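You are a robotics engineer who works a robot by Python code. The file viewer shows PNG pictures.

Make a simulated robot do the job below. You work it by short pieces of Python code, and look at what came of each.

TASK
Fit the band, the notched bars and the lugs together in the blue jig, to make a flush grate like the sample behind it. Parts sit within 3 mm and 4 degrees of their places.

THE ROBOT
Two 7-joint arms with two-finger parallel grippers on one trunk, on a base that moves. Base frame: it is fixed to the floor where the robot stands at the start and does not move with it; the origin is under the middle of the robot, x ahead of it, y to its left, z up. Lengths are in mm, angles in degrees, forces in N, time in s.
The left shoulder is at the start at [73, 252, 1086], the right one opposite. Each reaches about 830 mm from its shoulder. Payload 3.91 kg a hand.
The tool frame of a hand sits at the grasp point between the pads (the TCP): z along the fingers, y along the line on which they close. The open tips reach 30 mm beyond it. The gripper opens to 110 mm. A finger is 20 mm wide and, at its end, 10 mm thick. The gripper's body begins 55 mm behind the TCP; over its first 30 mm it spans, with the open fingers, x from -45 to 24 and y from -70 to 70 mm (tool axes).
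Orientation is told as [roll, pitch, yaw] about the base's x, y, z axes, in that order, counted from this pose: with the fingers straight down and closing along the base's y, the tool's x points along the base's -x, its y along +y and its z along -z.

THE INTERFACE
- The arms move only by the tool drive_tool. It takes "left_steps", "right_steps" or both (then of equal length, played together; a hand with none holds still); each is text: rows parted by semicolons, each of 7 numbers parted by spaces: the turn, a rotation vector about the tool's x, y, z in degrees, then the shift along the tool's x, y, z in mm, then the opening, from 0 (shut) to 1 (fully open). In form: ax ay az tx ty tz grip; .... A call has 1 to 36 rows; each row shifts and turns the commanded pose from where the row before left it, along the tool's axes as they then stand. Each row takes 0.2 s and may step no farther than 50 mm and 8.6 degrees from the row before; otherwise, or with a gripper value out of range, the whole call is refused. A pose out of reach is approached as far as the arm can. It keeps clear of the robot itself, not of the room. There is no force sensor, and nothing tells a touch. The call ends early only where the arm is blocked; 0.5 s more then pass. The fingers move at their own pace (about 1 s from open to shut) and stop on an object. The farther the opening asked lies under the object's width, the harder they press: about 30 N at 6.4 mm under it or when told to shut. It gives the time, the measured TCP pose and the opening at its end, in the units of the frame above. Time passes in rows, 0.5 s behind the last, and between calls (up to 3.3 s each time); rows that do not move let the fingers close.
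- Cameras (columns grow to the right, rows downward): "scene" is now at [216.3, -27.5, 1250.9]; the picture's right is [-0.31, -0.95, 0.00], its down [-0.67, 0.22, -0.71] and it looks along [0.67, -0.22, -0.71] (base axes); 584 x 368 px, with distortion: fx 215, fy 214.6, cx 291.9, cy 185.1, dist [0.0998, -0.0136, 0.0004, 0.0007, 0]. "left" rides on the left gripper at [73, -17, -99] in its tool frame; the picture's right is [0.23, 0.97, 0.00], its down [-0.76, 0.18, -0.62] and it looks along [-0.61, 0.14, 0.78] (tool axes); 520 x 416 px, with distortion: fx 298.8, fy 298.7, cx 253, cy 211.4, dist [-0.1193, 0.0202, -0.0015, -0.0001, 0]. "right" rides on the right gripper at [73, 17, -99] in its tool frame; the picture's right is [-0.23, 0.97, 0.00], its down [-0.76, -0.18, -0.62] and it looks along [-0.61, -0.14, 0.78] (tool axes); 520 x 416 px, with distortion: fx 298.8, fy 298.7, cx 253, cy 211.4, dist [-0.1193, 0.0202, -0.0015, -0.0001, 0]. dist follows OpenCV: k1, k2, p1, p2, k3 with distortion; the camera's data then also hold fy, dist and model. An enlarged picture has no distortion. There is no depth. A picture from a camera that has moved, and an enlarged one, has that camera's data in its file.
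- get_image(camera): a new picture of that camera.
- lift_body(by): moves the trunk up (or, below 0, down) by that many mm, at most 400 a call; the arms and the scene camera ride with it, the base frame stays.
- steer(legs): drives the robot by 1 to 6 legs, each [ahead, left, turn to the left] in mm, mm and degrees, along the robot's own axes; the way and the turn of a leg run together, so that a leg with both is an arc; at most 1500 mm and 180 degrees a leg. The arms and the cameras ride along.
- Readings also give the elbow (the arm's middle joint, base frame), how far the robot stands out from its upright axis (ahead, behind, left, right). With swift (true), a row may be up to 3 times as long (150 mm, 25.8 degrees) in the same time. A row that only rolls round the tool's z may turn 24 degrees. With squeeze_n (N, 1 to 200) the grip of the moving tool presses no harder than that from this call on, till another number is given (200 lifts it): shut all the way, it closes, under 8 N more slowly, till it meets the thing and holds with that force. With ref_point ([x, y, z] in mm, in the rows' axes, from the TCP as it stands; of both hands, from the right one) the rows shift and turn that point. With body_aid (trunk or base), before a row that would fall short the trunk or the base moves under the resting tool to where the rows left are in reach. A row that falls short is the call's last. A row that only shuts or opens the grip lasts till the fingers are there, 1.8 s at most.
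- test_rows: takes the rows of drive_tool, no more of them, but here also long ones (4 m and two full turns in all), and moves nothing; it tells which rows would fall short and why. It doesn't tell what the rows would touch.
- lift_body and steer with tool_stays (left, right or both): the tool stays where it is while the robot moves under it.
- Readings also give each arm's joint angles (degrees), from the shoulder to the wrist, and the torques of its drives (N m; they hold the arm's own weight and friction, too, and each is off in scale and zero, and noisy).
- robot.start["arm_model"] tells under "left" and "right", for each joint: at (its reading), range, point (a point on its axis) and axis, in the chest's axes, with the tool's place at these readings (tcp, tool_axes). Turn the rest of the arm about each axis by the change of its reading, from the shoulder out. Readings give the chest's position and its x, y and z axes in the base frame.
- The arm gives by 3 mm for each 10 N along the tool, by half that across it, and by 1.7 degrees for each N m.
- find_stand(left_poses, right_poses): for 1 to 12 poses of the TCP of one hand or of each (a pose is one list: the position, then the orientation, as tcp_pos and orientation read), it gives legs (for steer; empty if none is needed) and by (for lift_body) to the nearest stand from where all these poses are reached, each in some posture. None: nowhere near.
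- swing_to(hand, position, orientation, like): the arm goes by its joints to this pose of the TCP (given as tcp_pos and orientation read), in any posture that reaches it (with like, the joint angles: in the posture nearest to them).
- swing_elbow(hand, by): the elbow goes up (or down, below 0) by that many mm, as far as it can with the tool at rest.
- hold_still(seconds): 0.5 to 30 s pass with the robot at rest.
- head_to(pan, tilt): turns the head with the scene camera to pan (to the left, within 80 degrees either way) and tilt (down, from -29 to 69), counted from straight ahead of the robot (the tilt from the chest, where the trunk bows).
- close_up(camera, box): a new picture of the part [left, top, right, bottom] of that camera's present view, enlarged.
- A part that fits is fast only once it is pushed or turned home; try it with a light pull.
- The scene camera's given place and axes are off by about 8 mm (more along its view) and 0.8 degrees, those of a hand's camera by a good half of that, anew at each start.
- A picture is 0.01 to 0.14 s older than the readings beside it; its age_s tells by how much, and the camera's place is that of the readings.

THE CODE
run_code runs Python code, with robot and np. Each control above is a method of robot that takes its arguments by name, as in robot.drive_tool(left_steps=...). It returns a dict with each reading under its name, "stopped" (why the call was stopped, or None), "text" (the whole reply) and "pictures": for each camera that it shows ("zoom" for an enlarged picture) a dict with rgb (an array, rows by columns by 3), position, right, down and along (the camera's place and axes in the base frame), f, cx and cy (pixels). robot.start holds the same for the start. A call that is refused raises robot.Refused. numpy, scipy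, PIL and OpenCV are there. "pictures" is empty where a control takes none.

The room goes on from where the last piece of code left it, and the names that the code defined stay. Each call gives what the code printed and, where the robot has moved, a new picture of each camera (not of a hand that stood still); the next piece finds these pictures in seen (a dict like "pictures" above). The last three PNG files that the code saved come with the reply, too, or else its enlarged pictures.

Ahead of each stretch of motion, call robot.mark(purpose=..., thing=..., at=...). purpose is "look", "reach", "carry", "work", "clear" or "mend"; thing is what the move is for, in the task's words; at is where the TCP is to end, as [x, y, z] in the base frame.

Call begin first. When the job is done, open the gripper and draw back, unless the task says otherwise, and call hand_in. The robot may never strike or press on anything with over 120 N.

Request:
begin()

```text
The code runs in /workdir/runs/start0.
time: 0.0
left_tcp_pos: [530.9, 68.9, 1113.3]
left_orientation: [0.0, 0.0, 0.0]
left_opening: 109.9
left_joint angles: [136.7, 15.8, -75.1, 77.0, 101.6, -111.7, 65.6]
left_joint torques: [19.66, -0.46, 7.8, -1.7, 0.04, 0.26, -0.04]
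left_elbow: [387.1, 312.1, 1180.4]
right_tcp_pos: [325.7, -283.0, 1160.1]
right_orientation: [0.0, 0.0, 0.0]
right_opening: 110.0
right_joint angles: [30.1, 131.2, 36.0, 121.0, 142.0, -91.8, 46.0]
right_joint torques: [6.05, 7.75, 4.78, -5.1, -0.01, 0.02, -0.03]
right_elbow: [99.9, -487.4, 1317.7]
trunk travel left (down, up): [-350.0, 164.0]
robot x, y, heading: [-0.5, -2.9, -0.1]
stands out: [580.0, 306.0, 389.0, 571.0]
chest position: [56.1, -0.2, 1096.1]
chest axes: [[0.8595, 0.0, -0.5112], [0.0, 1.0, 0.0], [0.5112, 0.0, 0.8595]]
head pan, tilt: [-18.0, 45.0]
at 0 s; pictures: scene, right, left
```

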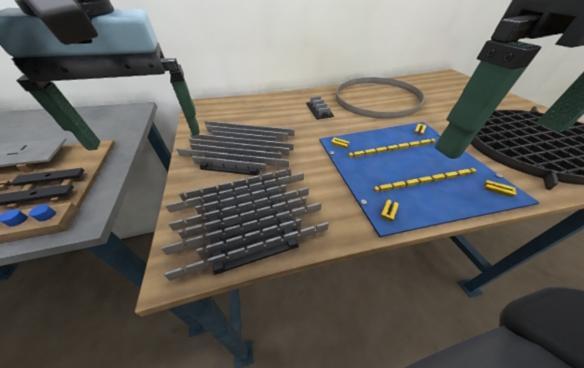

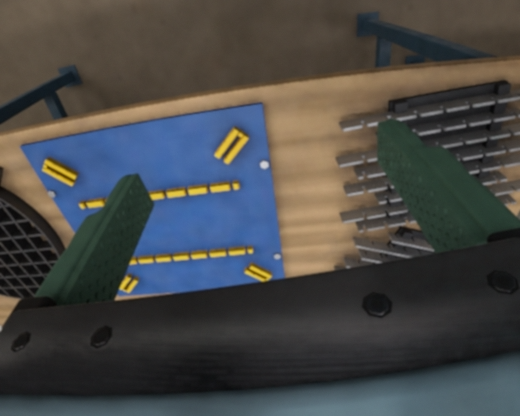

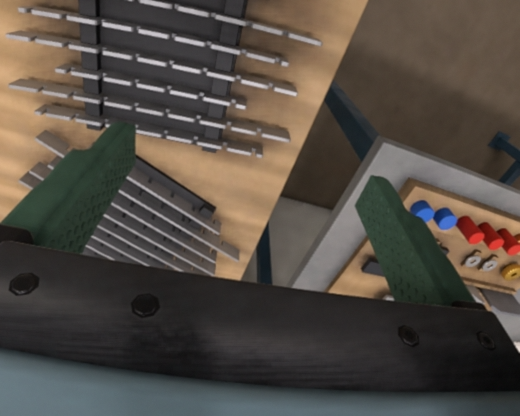

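```python
import json
print(robot.start.keys())
for k,v in robot.start.items():
    if k not in ('pictures','text'): print(k, v)
for c,p in robot.start['pictures'].items():
    print(c,{k:v for k,v in p.items() if k!='rgb'})
from PIL import Image
def save(p,name): Image.fromarray(p['rgb']).save(name)
r=robot.close_up(camera='scene',box=[150,110,340,290]); 
print(r['text']); print({k:(v if k!='rgb' else v.shape) for k,v in r['pictures']['zoom'].items()})
r=robot.close_up(camera='scene',box=[300,60,550,250]); 
r=robot.close_up(camera='scene',box=[440,80,584,210]); 
```

```text
dict_keys(['stopped', 'text', 'time', 'left_tcp_pos', 'left_orientation', 'left_opening', 'left_joint angles', 'left_joint torques', 'left_elbow', 'right_tcp_pos', 'right_orientation', 'right_opening', 'right_joint angles', 'right_joint torques', 'right_elbow', 'trunk travel left (down, up)', 'robot x, y, heading', 'stands out', 'chest position', 'chest axes', 'head pan, tilt', 'pictures', 'arm_model'])
stopped None
time 0.0
left_tcp_pos [530.9, 68.9, 1113.3]
left_orientation [0.0, 0.0, 0.0]
left_opening 109.9
left_joint angles [136.7, 15.8, -75.1, 77.0, 101.6, -111.7, 65.6]
left_joint torques [19.66, -0.46, 7.8, -1.7, 0.04, 0.26, -0.04]
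left_elbow [387.1, 312.1, 1180.4]
right_tcp_pos [325.7, -283.0, 1160.1]
right_orientation [0.0, 0.0, 0.0]
right_opening 110.0
right_joint angles [30.1, 131.2, 36.0, 121.0, 142.0, -91.8, 46.0]
right_joint torques [6.05, 7.75, 4.78, -5.1, -0.01, 0.02, -0.03]
right_elbow [99.9, -487.4, 1317.7]
trunk travel left (down, up) [-350.0, 164.0]
robot x, y, heading [-0.5, -2.9, -0.1]
stands out [580.0, 306.0, 389.0, 571.0]
chest position [56.1, -0.2, 1096.1]
chest axes [[0.8595, 0.0, -0.5112], [0.0, 1.0, 0.0], [0.5112, 0.0, 0.8595]]
head pan, tilt [-18.0, 45.0]
arm_model {'left': {'at': [136.71, 15.77, -75.12, 77.05, 101.59, -111.75, 65.55], 'range': [[-66.0, 170.0], [-23.0, 147.0], [-147.0, 147.0], [2.0, 144.0], [-164.0, 164.0], [-115.0, 115.0], [-172.0, 172.0]], 'point': [[20.0, 182.0, 0.0], [20.0, 252.0, 0.0], [85.9, 279.1, 69.9], [239.4, 314.5, 244.2], [272.6, 245.6, 312.8], [302.1, 69.0, 420.4], [330.2, 69.0, 373.1]], 'axis': [[0.0, -1.0, 0.0], [-0.7279, 0.0, 0.6857], [-0.6599, -0.2717, -0.7005], [0.7514, -0.2472, -0.6118], [-0.1412, 0.8455, -0.515], [-0.7824, -0.414, -0.4652], [-0.5111, 0.0, 0.8595]], 'slides': [False, False, False, False, False, False, False], 'tcp': [399.2, 69.0, 257.1], 'tool_axes': [[-0.8595, -0.0001, -0.5111], [-0.0001, 1.0, -0.0001], [0.5111, 0.0, -0.8595]]}, 'right': {'at': [30.09, 131.19, 35.98, 121.01, 141.95, -91.8, 46.01], 'range': [[-66.0, 170.0], [-23.0, 147.0], [-147.0, 147.0], [2.0, 144.0], [-164.0, 164.0], [-115.0, 115.0], [-172.0, 172.0]], 'point': [[20.0, -182.0, 0.0], [20.0, -252.0, 0.0], [-13.0, -327.1, 56.9], [-75.5, -490.8, 213.3], [-19.6, -433.5, 277.7], [101.6, -283.2, 357.5], [129.8, -283.2, 310.2]], 'axis': [[0.0, -1.0, 0.0], [-0.8652, 0.0, -0.5014], [-0.3302, -0.7525, 0.5698], [-0.8136, 0.5329, 0.2324], [0.5802, 0.7193, 0.382], [0.6183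, -0.6943, 0.3683], [0.5117, -0.0001, -0.8592]], 'slides': [False, False, False, False, False, False, False], 'tcp': [198.8, -283.3, 194.2], 'tool_axes': [[-0.8592, -0.0003, -0.5117], [-0.0002, 1.0, -0.0002], [0.5117, -0.0001, -0.8592]]}}
scene {'position': array([ 216.3,  -27.5, 1250.9]), 'right': array([-0.3094, -0.9509,  0.    ]), 'down': array([-0.6718,  0.2186, -0.7077]), 'along': array([ 0.673 , -0.219 , -0.7065]), 'f': 215.0, 'cx': 291.9, 'cy': 185.1, 'fy': 214.6, 'dist': array([ 0.0998, -0.0136,  0.0004,  0.0007,  0.    ]), 'model': 'radial', 'age_s': 0.095}
right {'position': array([ 252.2, -266.7, 1260. ]), 'right': array([ 0.2279,  0.9737, -0.001 ]), 'down': array([ 0.7608, -0.1773,  0.6243]), 'along': array([ 0.6077, -0.143 , -0.7812]), 'f': 298.8, 'cx': 253.0, 'cy': 211.4, 'fy': 298.7, 'dist': array([-1.193e-01,  2.020e-02, -1.500e-03, -1.000e-04,  0.000e+00]), 'model': 'radial', 'age_s': 0.082}
left {'position': array([ 455.7,   52.9, 1210.4]), 'right': array([-0.2271,  0.9738,  0.0019]), 'down': array([0.7621, 0.1765, 0.623 ]), 'along': array([ 0.6063,  0.143 , -0.7822]), 'f': 298.8, 'cx': 253.0, 'cy': 211.4, 'fy': 298.7, 'dist': array([-1.193e-01,  2.020e-02, -1.500e-03, -1.000e-04,  0.000e+00]), 'model': 'radial', 'age_s': 0.079}
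2.11 times; it has an f, cx and cy of its own
{'position': array([ 216.3,  -27.5, 1250.9]), 'right': array([-0.3094, -0.9509,  0.    ]), 'down': array([-0.6718,  0.2186, -0.7077]), 'along': array([ 0.673 , -0.219 , -0.7065]), 'f': 453.5, 'cx': 385.8, 'cy': 156.2, 'age_s': 0.095, 'rgb': (372, 584, 3)}
at 0 s; pictures: 002_zoom.png, 003_zoom.png, 004_zoom.png
```

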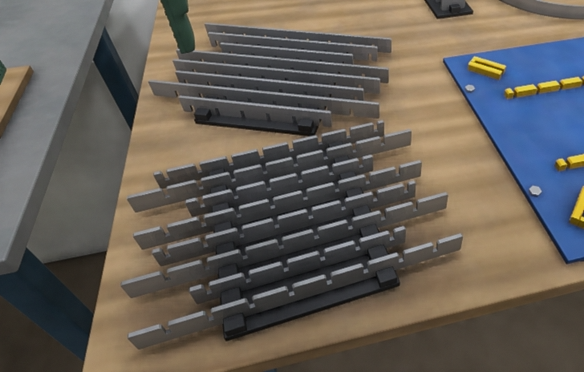

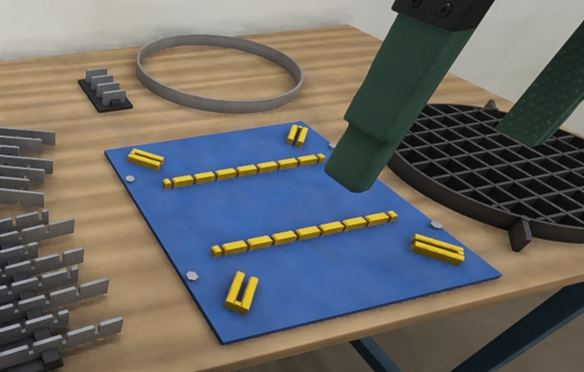

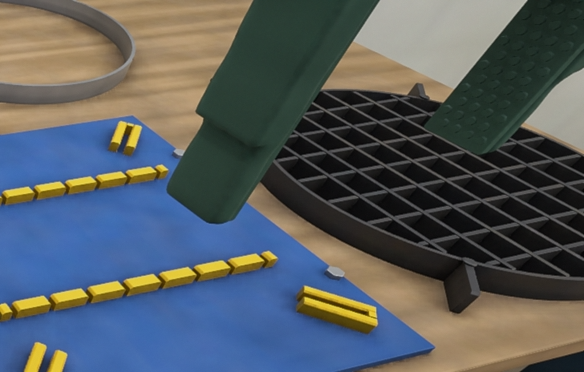

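```python
def cu(cam,box,name=None):
    r=robot.close_up(camera=cam,box=list(box)); p=r['pictures']['zoom']
    if name: save(p,name)
    return p
Z={}
Z['a']=cu('scene',[160,200,258,285])
Z['b']=cu('scene',[240,165,338,260])
Z['c']=cu('scene',[172,115,300,180])
```

```text
at 0 s; pictures: 005_zoom.png, 006_zoom.png, 007_zoom.png
```

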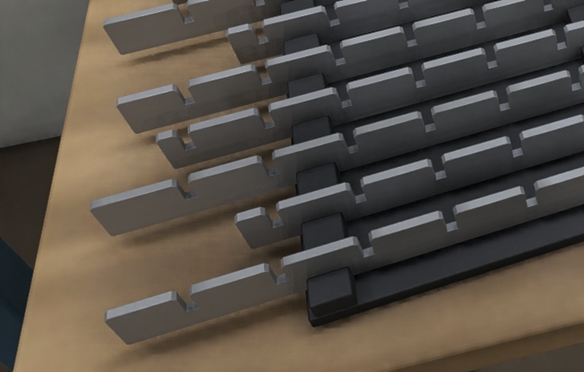

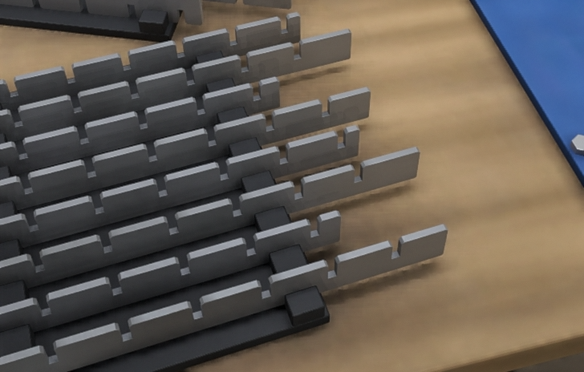

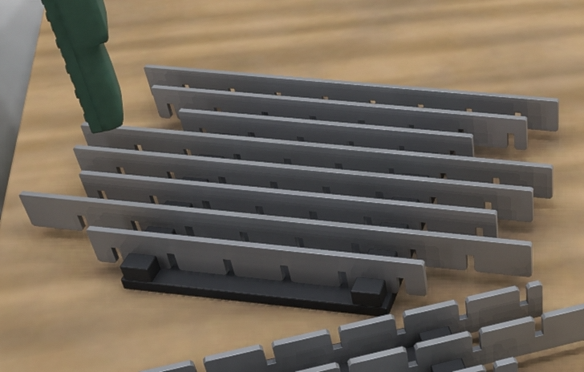

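```python
Z['d']=cu('scene',[295,85,345,125])
Z['e']=cu('scene',[328,68,432,128])
Z['f']=cu('scene',[318,115,445,170])
```

```text
at 0 s; pictures: 008_zoom.png, 009_zoom.png, 010_zoom.png
```

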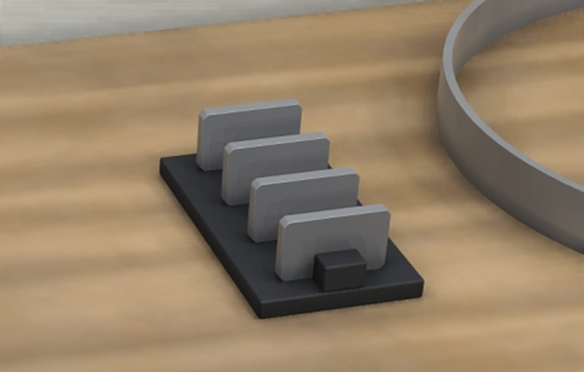

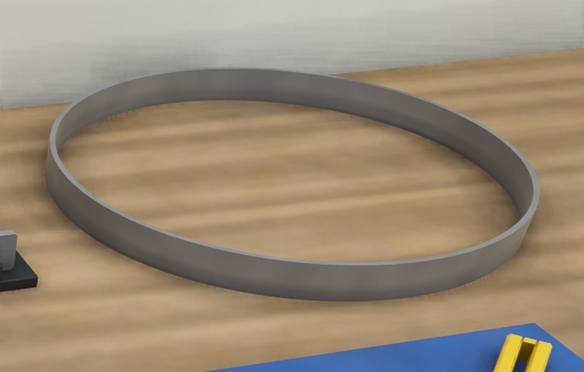

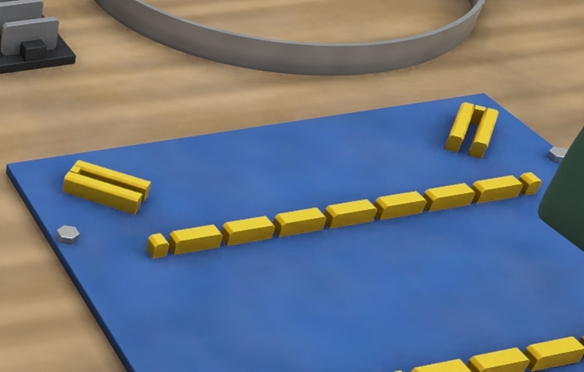

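```python
Z['g']=cu('scene',[355,160,455,240])
Z['h']=cu('scene',[450,150,560,220])
Z['i']=cu('scene',[480,100,584,195])
```

```text
at 0 s; pictures: 011_zoom.png, 012_zoom.png, 013_zoom.png
```

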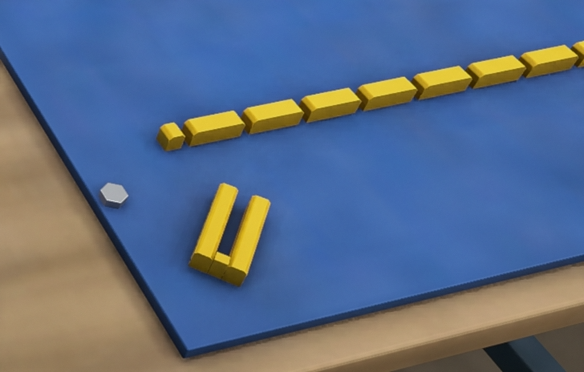

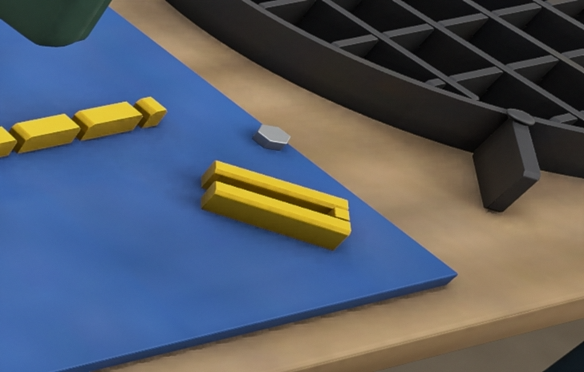

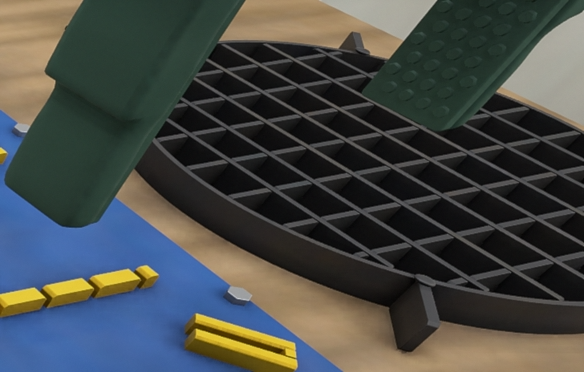

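```python
Z['j']=cu('right',[150,90,300,300])
Z['k']=cu('right',[0,130,150,310])
Z['l']=cu('left',[0,0,330,200])
```

```text
at 0 s; pictures: 014_zoom.png, 015_zoom.png, 016_zoom.png
```

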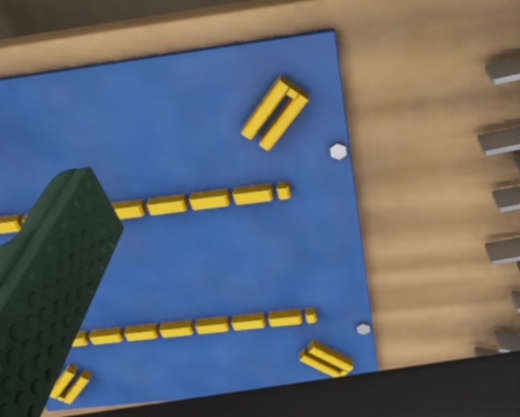

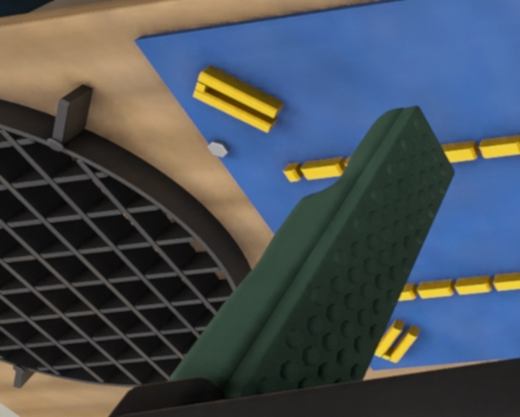

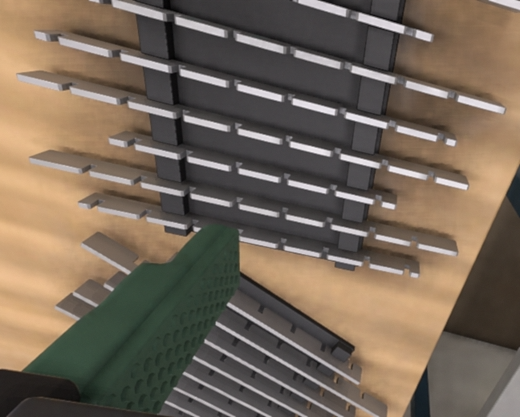

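```python
import time, cv2, os
print(os.getcwd())
lib = r'''
import numpy as np, cv2
from PIL import Image, ImageDraw
from scipy.spatial.transform import Rotation as Rot
from scipy.optimize import least_squares
def camR(p):
    R=np.array([p['right'],p['down'],p['along']],float)
    U,S,Vt=np.linalg.svd(R); return U@Vt
def proj(p,X):
    X=np.asarray(X,float); c=(X-p['position'])@camR(p).T
    x=c[...,0]/c[...,2]; y=c[...,1]/c[...,2]
    if 'dist' in p and p['dist'] is not None:
        k1,k2,p1,p2,k3=p['dist']; r2=x*x+y*y; g=1+k1*r2+k2*r2*r2+k3*r2**3
        x,y=x*g+2*p1*x*y+p2*(r2+2*x*x), y*g+p1*(r2+2*y*y)+2*p2*x*y
    return np.stack([p['cx']+p['f']*x,p['cy']+p.get('fy',p['f'])*y],-1)
def ray(p,uv):
    uv=np.asarray(uv,float)
    xd=(uv[...,0]-p['cx'])/p['f']; yd=(uv[...,1]-p['cy'])/p.get('fy',p['f'])
    x,y=xd.copy(),yd.copy()
    if 'dist' in p and p['dist'] is not None:
        k1,k2,p1,p2,k3=p['dist']
        for i in range(30):
            r2=x*x+y*y; g=1+k1*r2+k2*r2*r2+k3*r2**3
            x,y=(xd-(2*p1*x*y+p2*(r2+2*x*x)))/g,(yd-(p1*(r2+2*y*y)+2*p2*x*y))/g
    d=np.stack([x,y,np.ones_like(x)],-1)@camR(p)
    return d/np.linalg.norm(d,axis=-1,keepdims=True)
def onz(p,uv,z):
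    d=ray(p,uv); t=(z-p['position'][2])/d[...,2]
    return p['position']+d*np.asarray(t)[...,None]
def tri(obs):
    A=np.zeros((3,3)); b=np.zeros(3)
    for p,uv in obs:
        d=ray(p,uv); M=np.eye(3)-np.outer(d,d); A+=M; b+=M@p['position']
    X=np.linalg.solve(A,b)
    res=[np.linalg.norm(np.cross(X-p['position'],ray(p,uv))) for p,uv in obs]
    return X,res
def save(p,name):
    Image.fromarray(p['rgb'] if isinstance(p,dict) else p).save(name)
'''
open('lib.py','w').write(lib); exec(lib)
S0=robot.start['pictures']
print(tri([(Z['g'],(114,193)),(Z['j'],(338,151))]))
print(tri([(Z['f'],(67,232)),(Z['j'],(363,328))]))
print(tri([(Z['h'],(273,133)),(Z['k'],(217,148))]))
print(tri([(Z['g'],(186,353)),(Z['j'],(334,32))]))
t=time.time(); p=cu('scene',[0,0,97,61]); print(time.time()-t, p['rgb'].shape,p['f'],p['cx'],p['cy'])
```

```text
/workdir/runs/start0
(array([ 490.80199402, -303.21706758,  844.4009652 ]), [np.float64(3.4572709225251375), np.float64(3.4572709225250997)])
(array([ 709.99192986, -322.36144482,  836.61600714]), [np.float64(1.3314886898988043), np.float64(1.3314886898988292)])
(array([ 470.77997794, -700.74691561,  830.50729031]), [np.float64(9.762635740819766), np.float64(9.76263574081978)])
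(array([ 396.86119213, -286.14945502,  840.45418597]), [np.float64(3.9609030581256657), np.float64(3.9609030581256968)])
1.266352653503418 (372, 584, 3) 1384.3 1693.8 1082.0
at 0 s; pictures: 017_zoom.png
```

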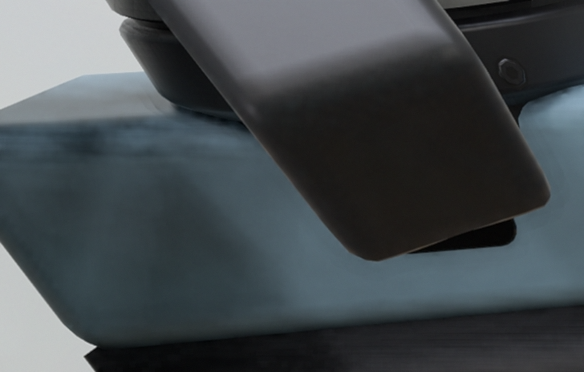

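```python
lib2=r'''
def tiles(cam,box,zoom=4.0,ov=0.12):
    W,H=(584,368) if cam=='scene' else (520,416)
    w,h=W/zoom,H/zoom
    nx=max(1,int(np.ceil((box[2]-box[0]-w)/(w*(1-ov))))+1); ny=max(1,int(np.ceil((box[3]-box[1]-h)/(h*(1-ov))))+1)
    out=[]
    for y in np.linspace(box[1],max(box[1],box[3]-h),ny):
        for x in np.linspace(box[0],max(box[0],box[2]-w),nx):
            b=[int(round(x)),int(round(y)),int(min(W,round(x+w))),int(min(H,round(y+h)))]
            out.append(robot.close_up(camera=cam,box=b)['pictures']['zoom'])
    return out
def sample(ps,X):
    if isinstance(ps,dict): ps=[ps]
    out=np.zeros(X.shape[:-1]+(3,),np.uint8); best=np.full(X.shape[:-1],-1e9)
    for p in ps:
        uv=proj(p,X).astype(np.float32); H,W=p['rgb'].shape[:2]
        m=np.minimum(np.minimum(uv[...,0],W-1-uv[...,0]),np.minimum(uv[...,1],H-1-uv[...,1]))
        m[((X-p['position'])@p['along'])<=0]=-1
        ok=(m>=0)&(m>best)
        im=cv2.remap(p['rgb'],uv[...,0],uv[...,1],cv2.INTER_CUBIC)
        out[ok]=im[ok]; best[ok]=m[ok]
    return out
def top(ps,z,xr,yr,s=1.0,grid=50,name=None):
    # picture: up=+x, left=+y ; s px per mm
    xs=xr[1]-np.arange(int((xr[1]-xr[0])*s))/s; ys=yr[1]-np.arange(int((yr[1]-yr[0])*s))/s
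    X=np.stack(list(np.meshgrid(xs,ys,indexing='ij'))+[np.full((len(xs),len(ys)),float(z))],-1)
    im=sample(ps,X)
    I=Image.fromarray(im); d=ImageDraw.Draw(I)
    if grid:
        for x in np.arange(np.ceil(xr[0]/grid)*grid,xr[1],grid):
            d.text((0,(xr[1]-x)*s-5),str(int(x)),fill=(255,0,0))
            for y in np.arange(np.ceil(yr[0]/grid)*grid,yr[1],grid):
                u,v=(yr[1]-y)*s,(xr[1]-x)*s; d.line([u-2,v,u+2,v],fill=(255,0,0)); d.line([u,v-2,u,v+2],fill=(255,0,0))
        for y in np.arange(np.ceil(yr[0]/grid)*grid,yr[1],grid):
            d.text(((yr[1]-y)*s-10,0),str(int(y)),fill=(255,0,0))
    if name: I.save(name)
    return im
'''
open('lib2.py','w').write(lib2); exec(lib2)
T0=tiles('scene',[135,62,584,315],zoom=4.5)
print(len(T0))
im=top(T0,838,[330,1180],[-1150,220],s=1.0,name='top0.png')
```

```text
16
at 0 s; pictures: top0.png
```

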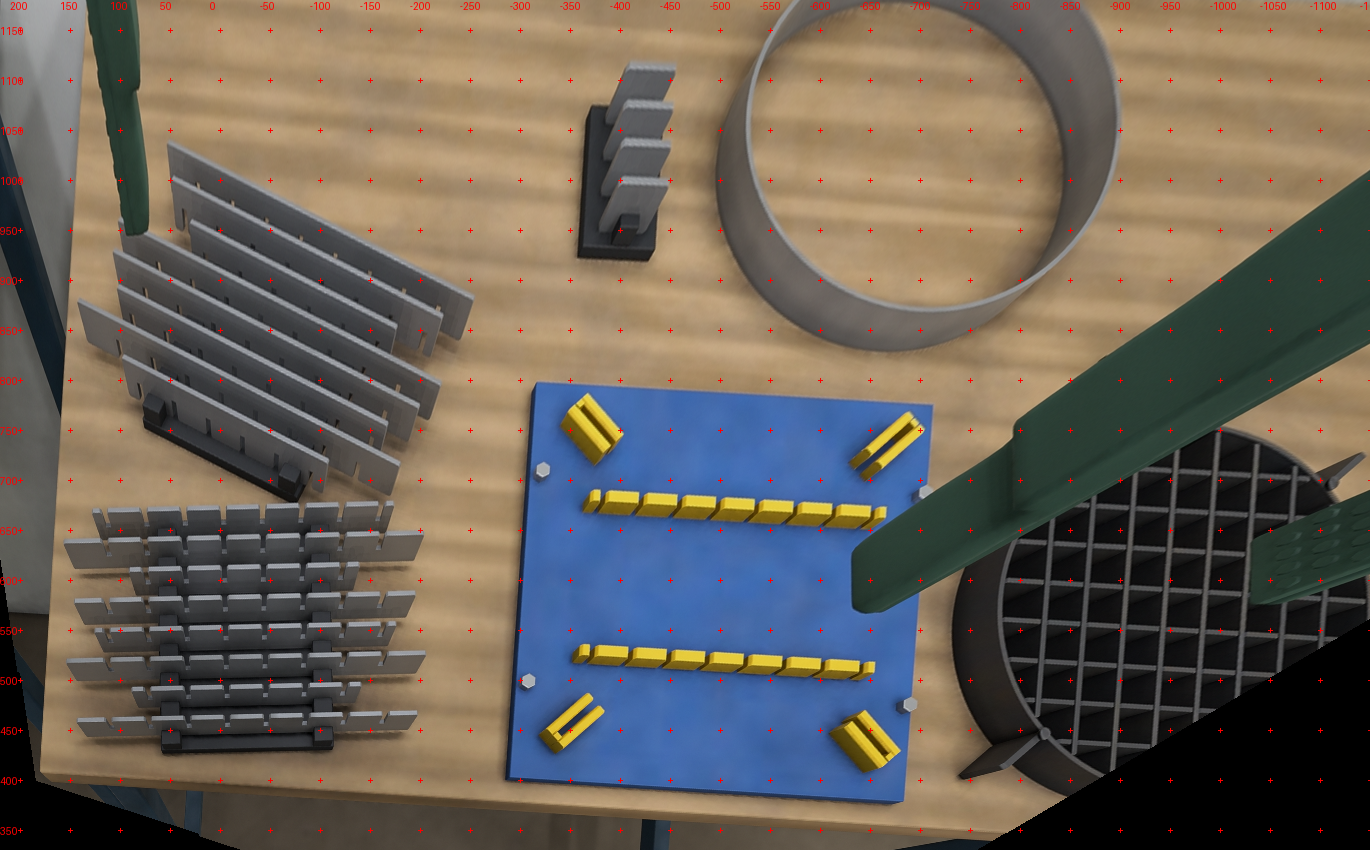

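```python
def fs(**k):
    try:
        r=robot.find_stand(**k); print(r['text'])
    except Exception as e: print('ERR',e)
fs(right_poses=[[1040,-400,885,0,0,90]])
fs(right_poses=[[1040,-400,885,0,0,-90]])
fs(left_poses=[[1040,-400,885,0,0,-90]])
fs(right_poses=[[908,-95,885,0,0,60],[590,-500,885,0,0,87],[460,-500,885,0,0,87],[720,-500,885,0,0,87],[731,-7,885,0,0,60]])
fs(right_poses=[[450,-30,885,0,0,90],[650,-30,885,0,0,90],[590,-370,885,0,0,0],[590,-640,885,0,0,0]])
fs(left_poses=[[1000,-500,880,0,0,0],[590,-330,880,0,0,0]],right_poses=[[1000,-840,880,0,0,0],[590,-670,880,0,0,0]])
fs(left_poses=[[1000,-500,880,0,-35,0],[590,-330,880,0,-35,0]],right_poses=[[1000,-840,880,0,-35,0],[590,-670,880,0,-35,0]])
```

```text
legs: None
by: None
legs: None
by: None
legs: None
by: None
legs: [[150.0, -75.0, 0.0], [0.0, 0.0, 60.0]]
by: 0.0
legs: [[75.0, -75.0, 0.0], [0.0, 0.0, 15.0]]
by: 0.0
legs: None
by: None
legs: None
by: None
at 0 s; pictures: scene
```

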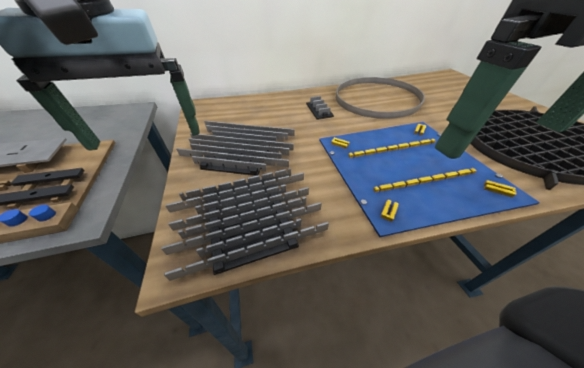

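```python
lib3=r'''
R0=np.diag([-1.,1.,-1.])
def Rof(o): return Rot.from_euler('xyz',o,degrees=True).as_matrix()@R0
def oof(R): return Rot.from_matrix(R@R0.T).as_euler('xyz',degrees=True)
AM=robot.start['arm_model']
def fk(side,q,full=False):
    m=AM[side]; R=np.eye(3); t=np.zeros(3); pts=[]
    for i in range(7):
        a=np.array(m['axis'][i]); a=a/np.linalg.norm(a); p=np.array(m['point'][i])
        pts.append(R@p+t)
        Ri=Rot.from_rotvec(a*np.radians(q[i]-m['at'][i])).as_matrix()
        t=t+R@(p-Ri@p); R=R@Ri
    P=R@np.array(m['tcp'])+t; Rt=R@np.array(m['tool_axes']).T
    return (P,Rt,pts) if full else (P,Rt)
def ik(side,P,R,chest,q0=None,n=8,margin=3,seed=0):
    cp,cA=np.array(chest[0]),np.array(chest[1])
    Pc=cA@(np.array(P)-cp); Rc=cA@R
    rg=np.array(AM[side]['range']); lo,hi=rg[:,0]+margin,rg[:,1]-margin
    rng=np.random.default_rng(seed); best=None
    for k in range(n):
        q=np.clip(q0 if (k==0 and q0 is not None) else rng.uniform(lo,hi),lo+.01,hi-.01); qq=q.copy()
        def f(x):
            p,r=fk(side,x); return np.r_[p-Pc,200*Rot.from_matrix(r@Rc.T).as_rotvec(),0.003*(x-qq)]
        s=least_squares(f,q,bounds=(lo,hi),max_nfev=60); e=np.linalg.norm(s.fun[:6])
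        if best is None or e<best[0]: best=(e,s.x)
        if e<0.5: break
    return best
'''
open('lib3.py','w').write(lib3); exec(lib3)
st=robot.start
ch=(st['chest position'],st['chest axes'])
for s in ('left','right'):
    P,R,pts=fk(s,st[s+'_joint angles'],True)
    cA=np.array(ch[1]); print(cA.T@P+ch[0], oof(cA.T@R).round(1), [ (cA.T@p+ch[0]).round(0) for p in pts])
# test rows
def rel(P0,R0_,P1,R1):
    return np.r_[Rot.from_matrix(R0_.T@R1).as_rotvec(degrees=True),R0_.T@(np.array(P1)-P0)]
def tr(side,P,o):
    r=rel(np.array(st[side+'_tcp_pos']),Rof(st[side+'_orientation']),P,Rof(o))
    t=robot.test_rows(**{side+'_steps':' '.join('%.2f'%x for x in r)+' 1'})
    print(side,P,o,t['text'])
tr('right',[1040,-400,885],[0,0,90])
tr('right',[900,-300,885],[0,0,90])
tr('right',[800,-252,885],[0,0,0])
tr('right',[750,-252,885],[0,0,0])
tr('right',[700,-252,885],[0,0,0])
tr('right',[850,-252,885],[0,0,0])
tr('right',[900,-252,885],[0,0,0])
```

```text
[ 530.93970725   68.93102536 1113.0957939 ] [-0.1  0.   0.1] [array([  73.,  182., 1086.]), array([  73.,  252., 1086.]), array([ 166.,  279., 1112.]), array([ 387.,  314., 1184.]), array([ 450.,  246., 1226.]), array([ 531.,   69., 1303.]), array([ 531.,   69., 1248.])]
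[ 326.13541823 -283.3217033  1161.54629205] [ 0. -0.  0.] [array([  73., -182., 1086.]), array([  73., -252., 1086.]), array([  74., -327., 1152.]), array([ 100., -491., 1318.]), array([ 181., -434., 1345.]), array([ 326., -283., 1352.]), array([ 326., -283., 1297.])]
right [1040, -400, 885] [0, 0, 90] right hand would fall short: row 1 (row 1: joint 2 at its end (1 is at the shoulder); short by 421.0 mm and 49.0 degrees; no clear posture reaches the last pose from here; it does with the base 450.0 mm ahead and 0.0 to the left; with body_aid the robot looks for a place from which the rows are in reach)
right [900, -300, 885] [0, 0, 90] right hand would fall short: row 1 (row 1: joint 2 at its end (1 is at the shoulder); short by 285.0 mm and 41.0 degrees; no clear posture reaches the last pose from here; it does with the base 300.0 mm ahead and 0.0 to the left; with body_aid the robot looks for a place from which the rows are in reach)
right [800, -252, 885] [0, 0, 0] right hand would fall short: row 1 (row 1: joint 2 at its end (1 is at the shoulder); short by 194.0 mm and 0.0 degrees; no clear posture reaches the last pose from here; it does with the base 200.0 mm ahead and 0.0 to the left; with body_aid the robot looks for a place from which the rows are in reach)
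right [750, -252, 885] [0, 0, 0] right hand would fall short: row 1 (row 1: joint 2 at its end (1 is at the shoulder); short by 138.0 mm and 0.0 degrees; no clear posture reaches the last pose from here; it does with the base 100.0 mm ahead and 0.0 to the left; it does with the tool turned by [0.0, -30.0, 0.0] degrees about the base axes; with body_aid the robot looks for a place from which the rows are in reach)
right [700, -252, 885] [0, 0, 0] right hand would fall short: row 1 (row 1: joint 2 at its end (1 is at the shoulder); short by 80.0 mm and 0.0 degrees; another posture of the arm reaches the last pose; with body_aid the robot looks for a place from which the rows are in reach)
right [850, -252, 885] [0, 0, 0] right hand would fall short: row 1 (row 1: joint 2 at its end (1 is at the shoulder); short by 246.0 mm and 0.0 degrees; no clear posture reaches the last pose from here; it does with the base 200.0 mm ahead and 0.0 to the left; with body_aid the robot looks for a place from which the rows are in reach)
right [900, -252, 885] [0, 0, 0] right hand would fall short: row 1 (row 1: joint 2 at its end (1 is at the shoulder); short by 303.0 mm and 0.0 degrees; no clear posture reaches the last pose from here; it does with the base 300.0 mm ahead and 0.0 to the left; with body_aid the robot looks for a place from which the rows are in reach)
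at 0 s; pictures: scene
```

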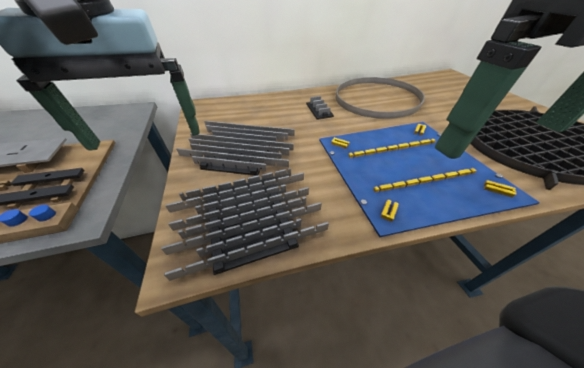

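```python
robot.mark(purpose='look',thing='room under the table',at=[325.7,-283,1160])
r=robot.head_to(pan=-18,tilt=69); print(r['text'])
p=r['pictures']['scene']; print({k:v for k,v in p.items() if k!='rgb'})
S1=p
Image.fromarray(p['rgb']).resize((1168,736),Image.BICUBIC).save('s.png')
```

```text
time: 1.3
left_tcp_pos: [530.9, 68.9, 1113.3]
left_orientation: [0.0, 0.0, 0.0]
left_opening: 109.9
left_joint angles: [136.7, 15.8, -75.1, 77.0, 101.6, -111.7, 65.6]
left_joint torques: [19.84, -0.37, 7.91, -1.67, 0.04, 0.26, -0.03]
left_elbow: [387.1, 312.1, 1180.4]
right_tcp_pos: [325.7, -283.0, 1160.1]
right_orientation: [0.0, 0.0, 0.0]
right_opening: 110.0
right_joint angles: [30.1, 131.2, 36.0, 121.0, 142.0, -91.8, 46.0]
right_joint torques: [6.37, 7.68, 4.83, -4.94, -0.01, 0.0, 0.0]
right_elbow: [99.9, -487.4, 1317.7]
trunk travel left (down, up): [-350.0, 164.0]
robot x, y, heading: [-0.5, -2.9, -0.1]
stands out: [580.0, 306.0, 389.0, 571.0]
chest position: [56.1, -0.2, 1096.1]
chest axes: [[0.8595, 0.0, -0.5112], [0.0, 1.0, 0.0], [0.5112, 0.0, 0.8595]]
head pan, tilt: [-18.0, 68.8]
Traceback (most recent call last):
  File "code10", line 4, in <module>
    p=r['pictures']['scene']; print({k:v for k,v in p.items() if k!='rgb'})
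      ~~~~~~~~~~~~~^^^^^^^^^
KeyError: 'scene'
at 1 s; pictures: scene
```

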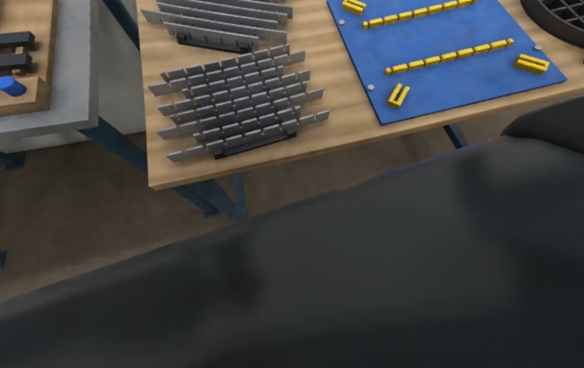

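```python
S1=seen['scene']; print({k:v for k,v in S1.items() if k!='rgb'})
s0=S0['scene']
print(onz(s0,[[243,357],[472,290],[196,330]],0))
print(onz(s0,[[137,313],[186,100],[452,68],[584,203]],830))
print(onz(S1,[[150,185],[584,92]],830))
for uv in [(0,300),(150,245),(292,200),(400,175),(500,140)]: print(uv,ray(S1,uv))
Image.fromarray(s0['rgb']).resize((1168,736),Image.BICUBIC).save('s.png')
Image.fromarray(S0['right']['rgb']).resize((1040,832),Image.BICUBIC).save('s2.png')
T1=tiles('scene',[135,0,584,200],zoom=4.5)
im=top(T1,838,[330,900],[-900,220],s=1.2,name='top1.png')
```

```text
{'position': array([ 188.6,  -18.5, 1219.5]), 'right': array([-0.3094, -0.9509,  0.    ]), 'down': array([-0.8868,  0.2885, -0.3611]), 'along': array([ 0.3434, -0.1117, -0.9325]), 'f': 215.0, 'cx': 291.9, 'cy': 185.1, 'fy': 214.6, 'dist': array([ 0.0998, -0.0136,  0.0004,  0.0007,  0.    ]), 'model': 'radial', 'age_s': 0.108}
[[  448.555652     125.14110739     0.        ]
 [  369.7008483  -1074.58684169     0.        ]
 [  619.53353676   321.75205243     0.        ]]
[[  410.14711871   180.76125062   830.        ]
 [ 1259.18361491   117.81235639   830.        ]
 [ 1194.66771329 -1241.29223284   830.        ]
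 [  353.88095914  -779.62682776   830.        ]]
[[ 414.56294301  187.64017665  830.        ]
 [ 342.08128111 -690.76564534  830.        ]]
(0, 300) [ 0.1807418   0.71567056 -0.67464661]
(150, 245) [ 0.24902185  0.46752607 -0.84817893]
(292, 200) [ 0.28103674 -0.09191124 -0.95528565]
(400, 175) [ 0.20843471 -0.53073327 -0.82150908]
(500, 140) [ 0.17566758 -0.75291949 -0.6342343 ]
at 1 s; pictures: s.png, s2.png, top1.png
```

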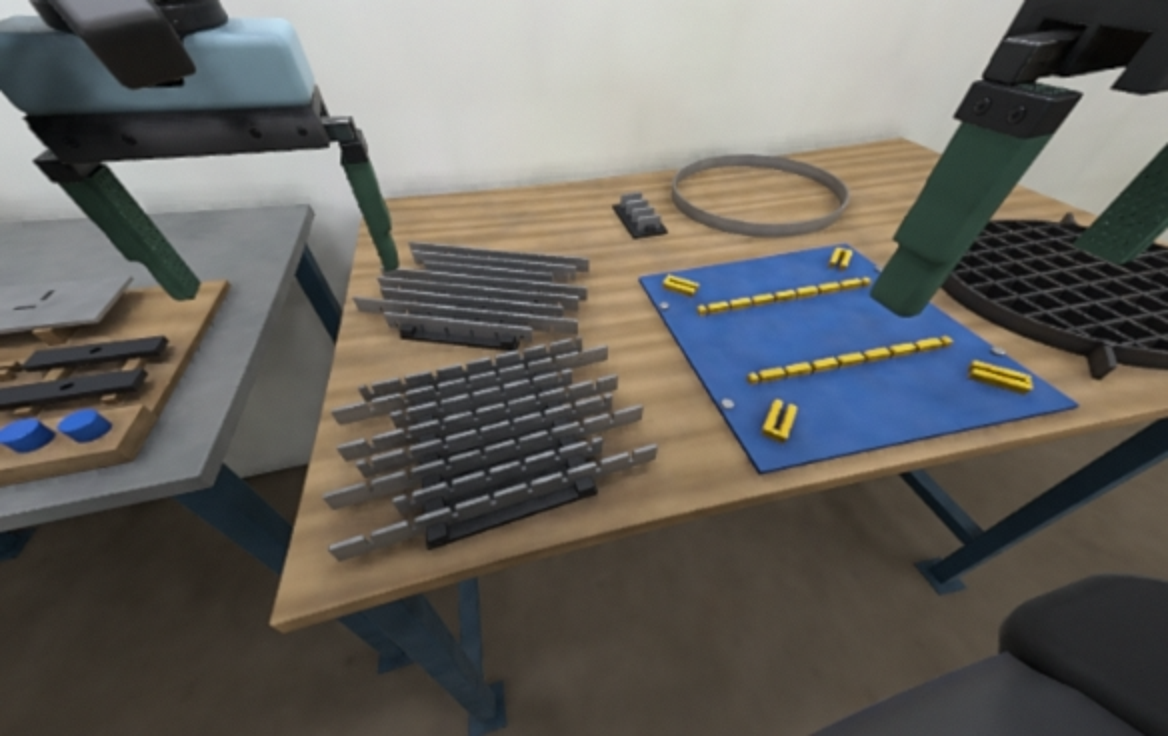

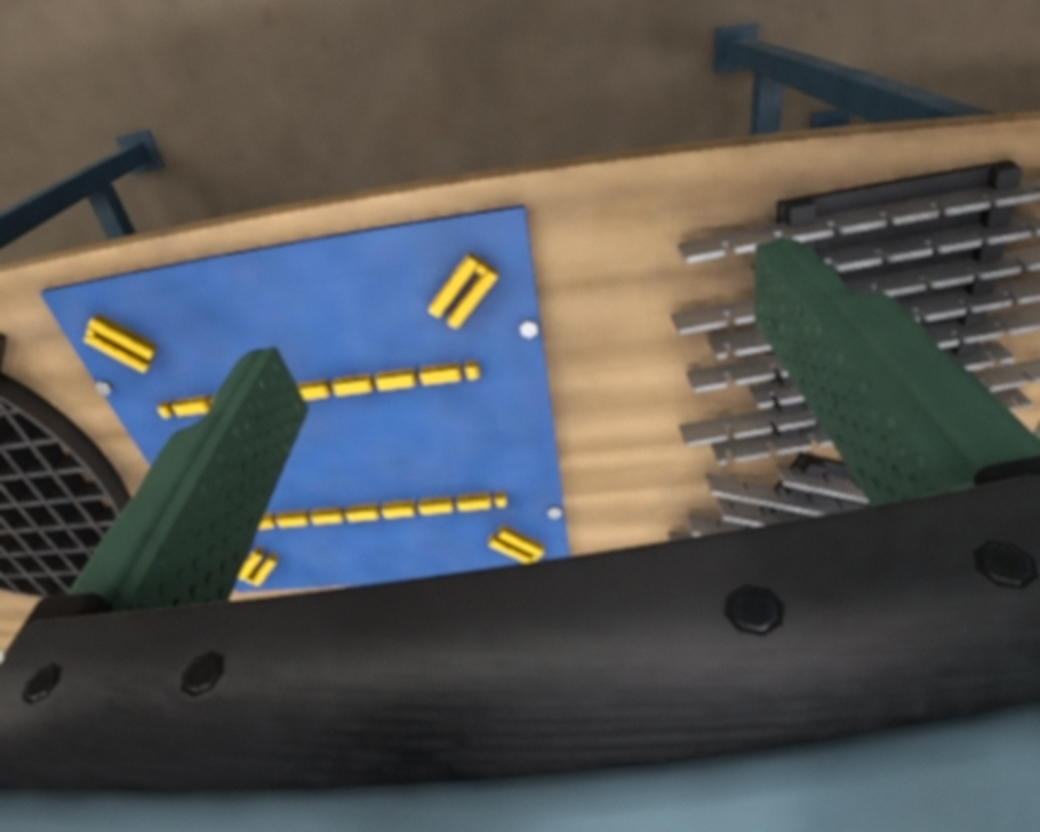

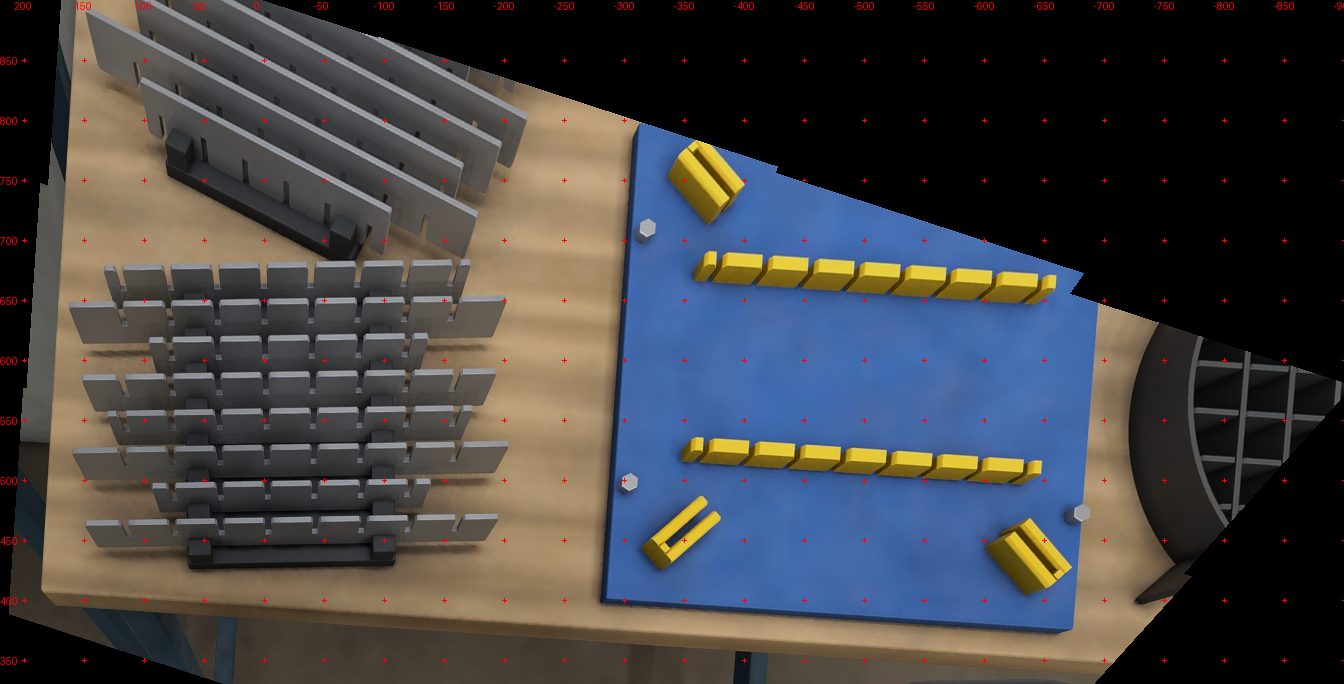

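```python
fs(right_poses=[[900,-252,885,0,0,0]])
fs(right_poses=[[1000,-252,885,0,0,0]])
fs(right_poses=[[1000,-100,885,0,0,90]])
fs(right_poses=[[1040,-100,885,0,0,90]])
fs(right_poses=[[950,-400,885,0,0,90]])
fs(right_poses=[[1000,-400,885,0,0,90]])
fs(right_poses=[[600,-1100,885,0,0,0]])
fs(right_poses=[[600,-1400,885,0,0,0]])
fs(right_poses=[[-1000,-400,885,0,0,90]])
for x in (250,200,150,100,50,0,-50):
    tr('left',[x,0,815],[0,0,0])
```

```text
legs: [[225.0, -150.0, 0.0], [0.0, 0.0, 30.0]]
by: 0.0
legs: [[225.0, -150.0, 0.0], [0.0, 0.0, 30.0]]
by: 0.0
legs: [[150.0, -75.0, 0.0], [0.0, 0.0, 60.0]]
by: 0.0
legs: None
by: None
legs: [[225.0, -150.0, 0.0], [0.0, 0.0, 30.0]]
by: 0.0
legs: [[225.0, -150.0, 0.0], [0.0, 0.0, 30.0]]
by: 0.0
legs: [[225.0, -450.0, 0.0]]
by: 0.0
legs: [[225.0, -750.0, 0.0]]
by: 0.0
legs: [[-600.0, 0.0, 0.0]]
by: 0.0
left [250, 0, 815] [0, 0, 0] every row is in reach
left [200, 0, 815] [0, 0, 0] every row is in reach
left [150, 0, 815] [0, 0, 0] left hand would fall short: row 1 (row 1: the arm would meet the robot's body; short by 101.0 mm and 0.0 degrees; no clear posture reaches the last pose from here; it does with the base -71.0 mm ahead and 71.0 to the left; it does with the tool turned by [0.0, 30.0, 0.0] degrees about the base axes; with body_aid the robot looks for a place from which the rows are in reach)
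left [100, 0, 815] [0, 0, 0] left hand would fall short: row 1 (row 1: the arm would meet the robot's body; short by 188.0 mm and 0.0 degrees; no clear posture reaches the last pose from here; it does with the base -100.0 mm ahead and 0.0 to the left; with body_aid the robot looks for a place from which the rows are in reach)
left [50, 0, 815] [0, 0, 0] left hand would fall short: row 1 (row 1: the arm would meet the robot's body; short by 262.0 mm and 0.0 degrees; no clear posture reaches the last pose from here; it does with the base -141.0 mm ahead and 141.0 to the left; with body_aid the robot looks for a place from which the rows are in reach)
left [0, 0, 815] [0, 0, 0] left hand would fall short: row 1 (row 1: the arm would meet the robot's body; short by 328.0 mm and 0.0 degrees; no clear posture reaches the last pose from here; it does with the base 100.0 mm ahead and 0.0 to the left and the trunk moved by -300.0; with body_aid the robot looks for a place from which the rows are in reach)
left [-50, 0, 815] [0, 0, 0] left hand would fall short: row 1 (row 1: the arm would meet the robot's body; short by 388.0 mm and 0.0 degrees; the last pose is in reach with the trunk moved by -350.0 mm; with body_aid the robot looks for a place from which the rows are in reach)
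at 1 s; pictures: scene
```

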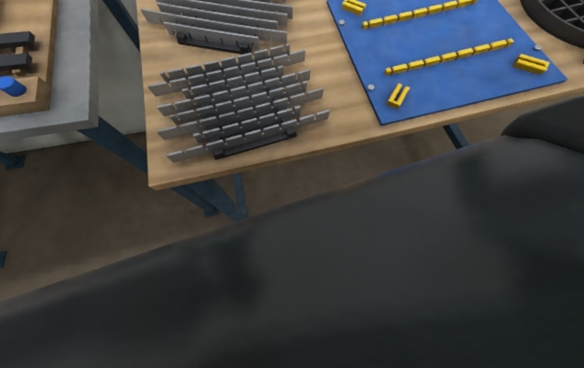

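```python
def ok(side,P,o,g=0):
    r=rel(np.array(st[side+'_tcp_pos']),Rof(st[side+'_orientation']),P,Rof(o))
    t=robot.test_rows(**{side+'_steps':' '.join('%.2f'%x for x in r)+' %g'%g})['text']
    return ('every row' in t) or ('another posture' in t), t
t0=time.time()
for z in (900,830,770):
    for x in (200,170,140,110,80,50,20):
        a,t=ok('left',[x,0,z],[0,70,0])
        print(z,x,a,t[40:150] if not a else '')
        if not a: break
print(time.time()-t0)
```

```text
900 200 True 
900 170 True 
900 140 True 
900 110 True 
900 80 False : the arm would meet the robot's body; short by 35.0 mm and 5.0 degrees; the last pose is in reach with the tr
830 200 True 
830 170 True 
830 140 True 
830 110 True 
830 80 True 
830 50 False : the arm would meet the robot's body; short by 21.0 mm and 3.0 degrees; the last pose is in reach with the tr
770 200 True 
770 170 True 
770 140 True 
770 110 True 
770 80 True 
770 50 True 
770 20 False : the arm would meet the robot's body; short by 13.0 mm and 2.0 degrees; the last pose is in reach with the tr
5.190404653549194
at 1 s; pictures: scene
```

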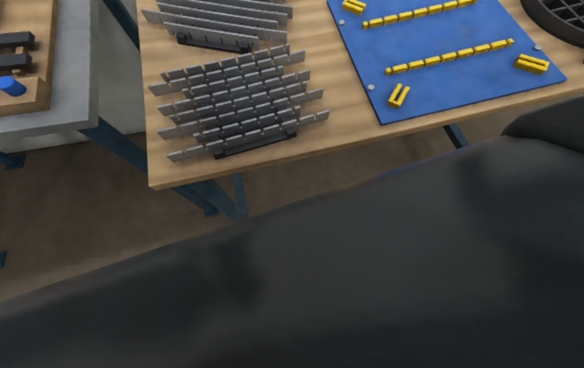

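```python
def probe(side,fn,lo,hi):
    # returns boundary: fn(v)->(P,o); hi is ok, lo not
    a,t=ok(side,*fn(hi))
    if not a: return ('hi fails',t[40:120])
    a,t=ok(side,*fn(lo))
    if a: return ('lo ok',)
    while hi-lo>8:
        m=(lo+hi)/2; a,t2=ok(side,*fn(m))
        if a: hi=m
        else: lo=m; t=t2
    return round(hi),t[42:90]
for z,pit in ((820,70),(700,60),(620,50),(540,45),(460,35),(400,30)):
    print(z,probe('left',lambda v:([v,20,z],[0,pit,0]),-200,250), 'tip offs',round(30*np.sin(np.radians(pit))),round(30*np.cos(np.radians(pit))))
for x in (20,-40,-100,-160):
    print('side',x,probe('left',lambda v:([x,v,830],[-50,0,0]),0,350))
```

```text
820 (60, "the arm would meet the robot's body; short by 7.") tip offs 28 10
700 (-3, "the arm would meet the robot's body; short by 20") tip offs 26 15
620 (46, "the arm would meet the robot's body; short by 6.") tip offs 23 19
540 (123, "the arm would meet the robot's body; short by 5.") tip offs 21 21
460 (166, "the arm would meet the robot's body; short by 14") tip offs 17 25
400 (166, "the arm would meet the robot's body; short by 29") tip offs 15 26
side 20 (317, 'joint 4 at its end (1 is at the shoulder); short')
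side -40 (295, 'joint 4 at its end (1 is at the shoulder); short')
side -100 (241, "the arm would meet the robot's body; short by 45")
side -160 (241, "the arm would meet the robot's body; short by 52")
at 1 s; pictures: scene
```

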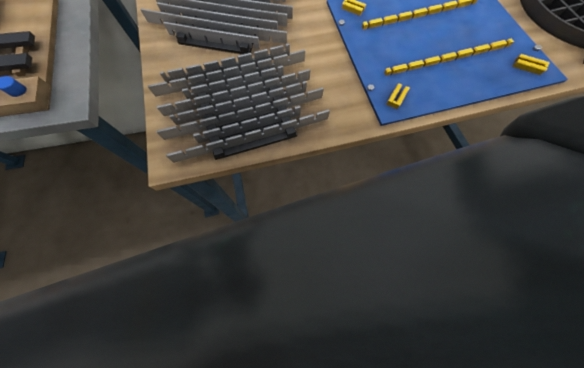

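```python
import pickle
VIEWS={}
def store(name,cam,ts,full,state):
    VIEWS[name]=dict(cam=cam,tiles=ts,full=full,state={k:v for k,v in state.items() if k not in('pictures','text','arm_model')})
    pickle.dump(VIEWS[name],open('view_%s.pkl'%name,'wb'))
store('s0','scene',T0,S0['scene'],st); store('s1','scene',T1,S1,r)
TR0=tiles('right',[0,70,520,310],zoom=4); store('r0','right',TR0,S0['right'],st)
TL0=tiles('left',[0,0,340,280],zoom=4); store('l0','left',TL0,S0['left'],st)
top(TR0,838,[330,850],[-900,100],s=1.3,name='a.png')
top(TL0,865,[430,950],[-300,200],s=2,name='b.png')
top(T0,865,[430,950],[-300,200],s=2,name='c.png');
```

```text
at 1 s; pictures: a.png, b.png, c.png
```

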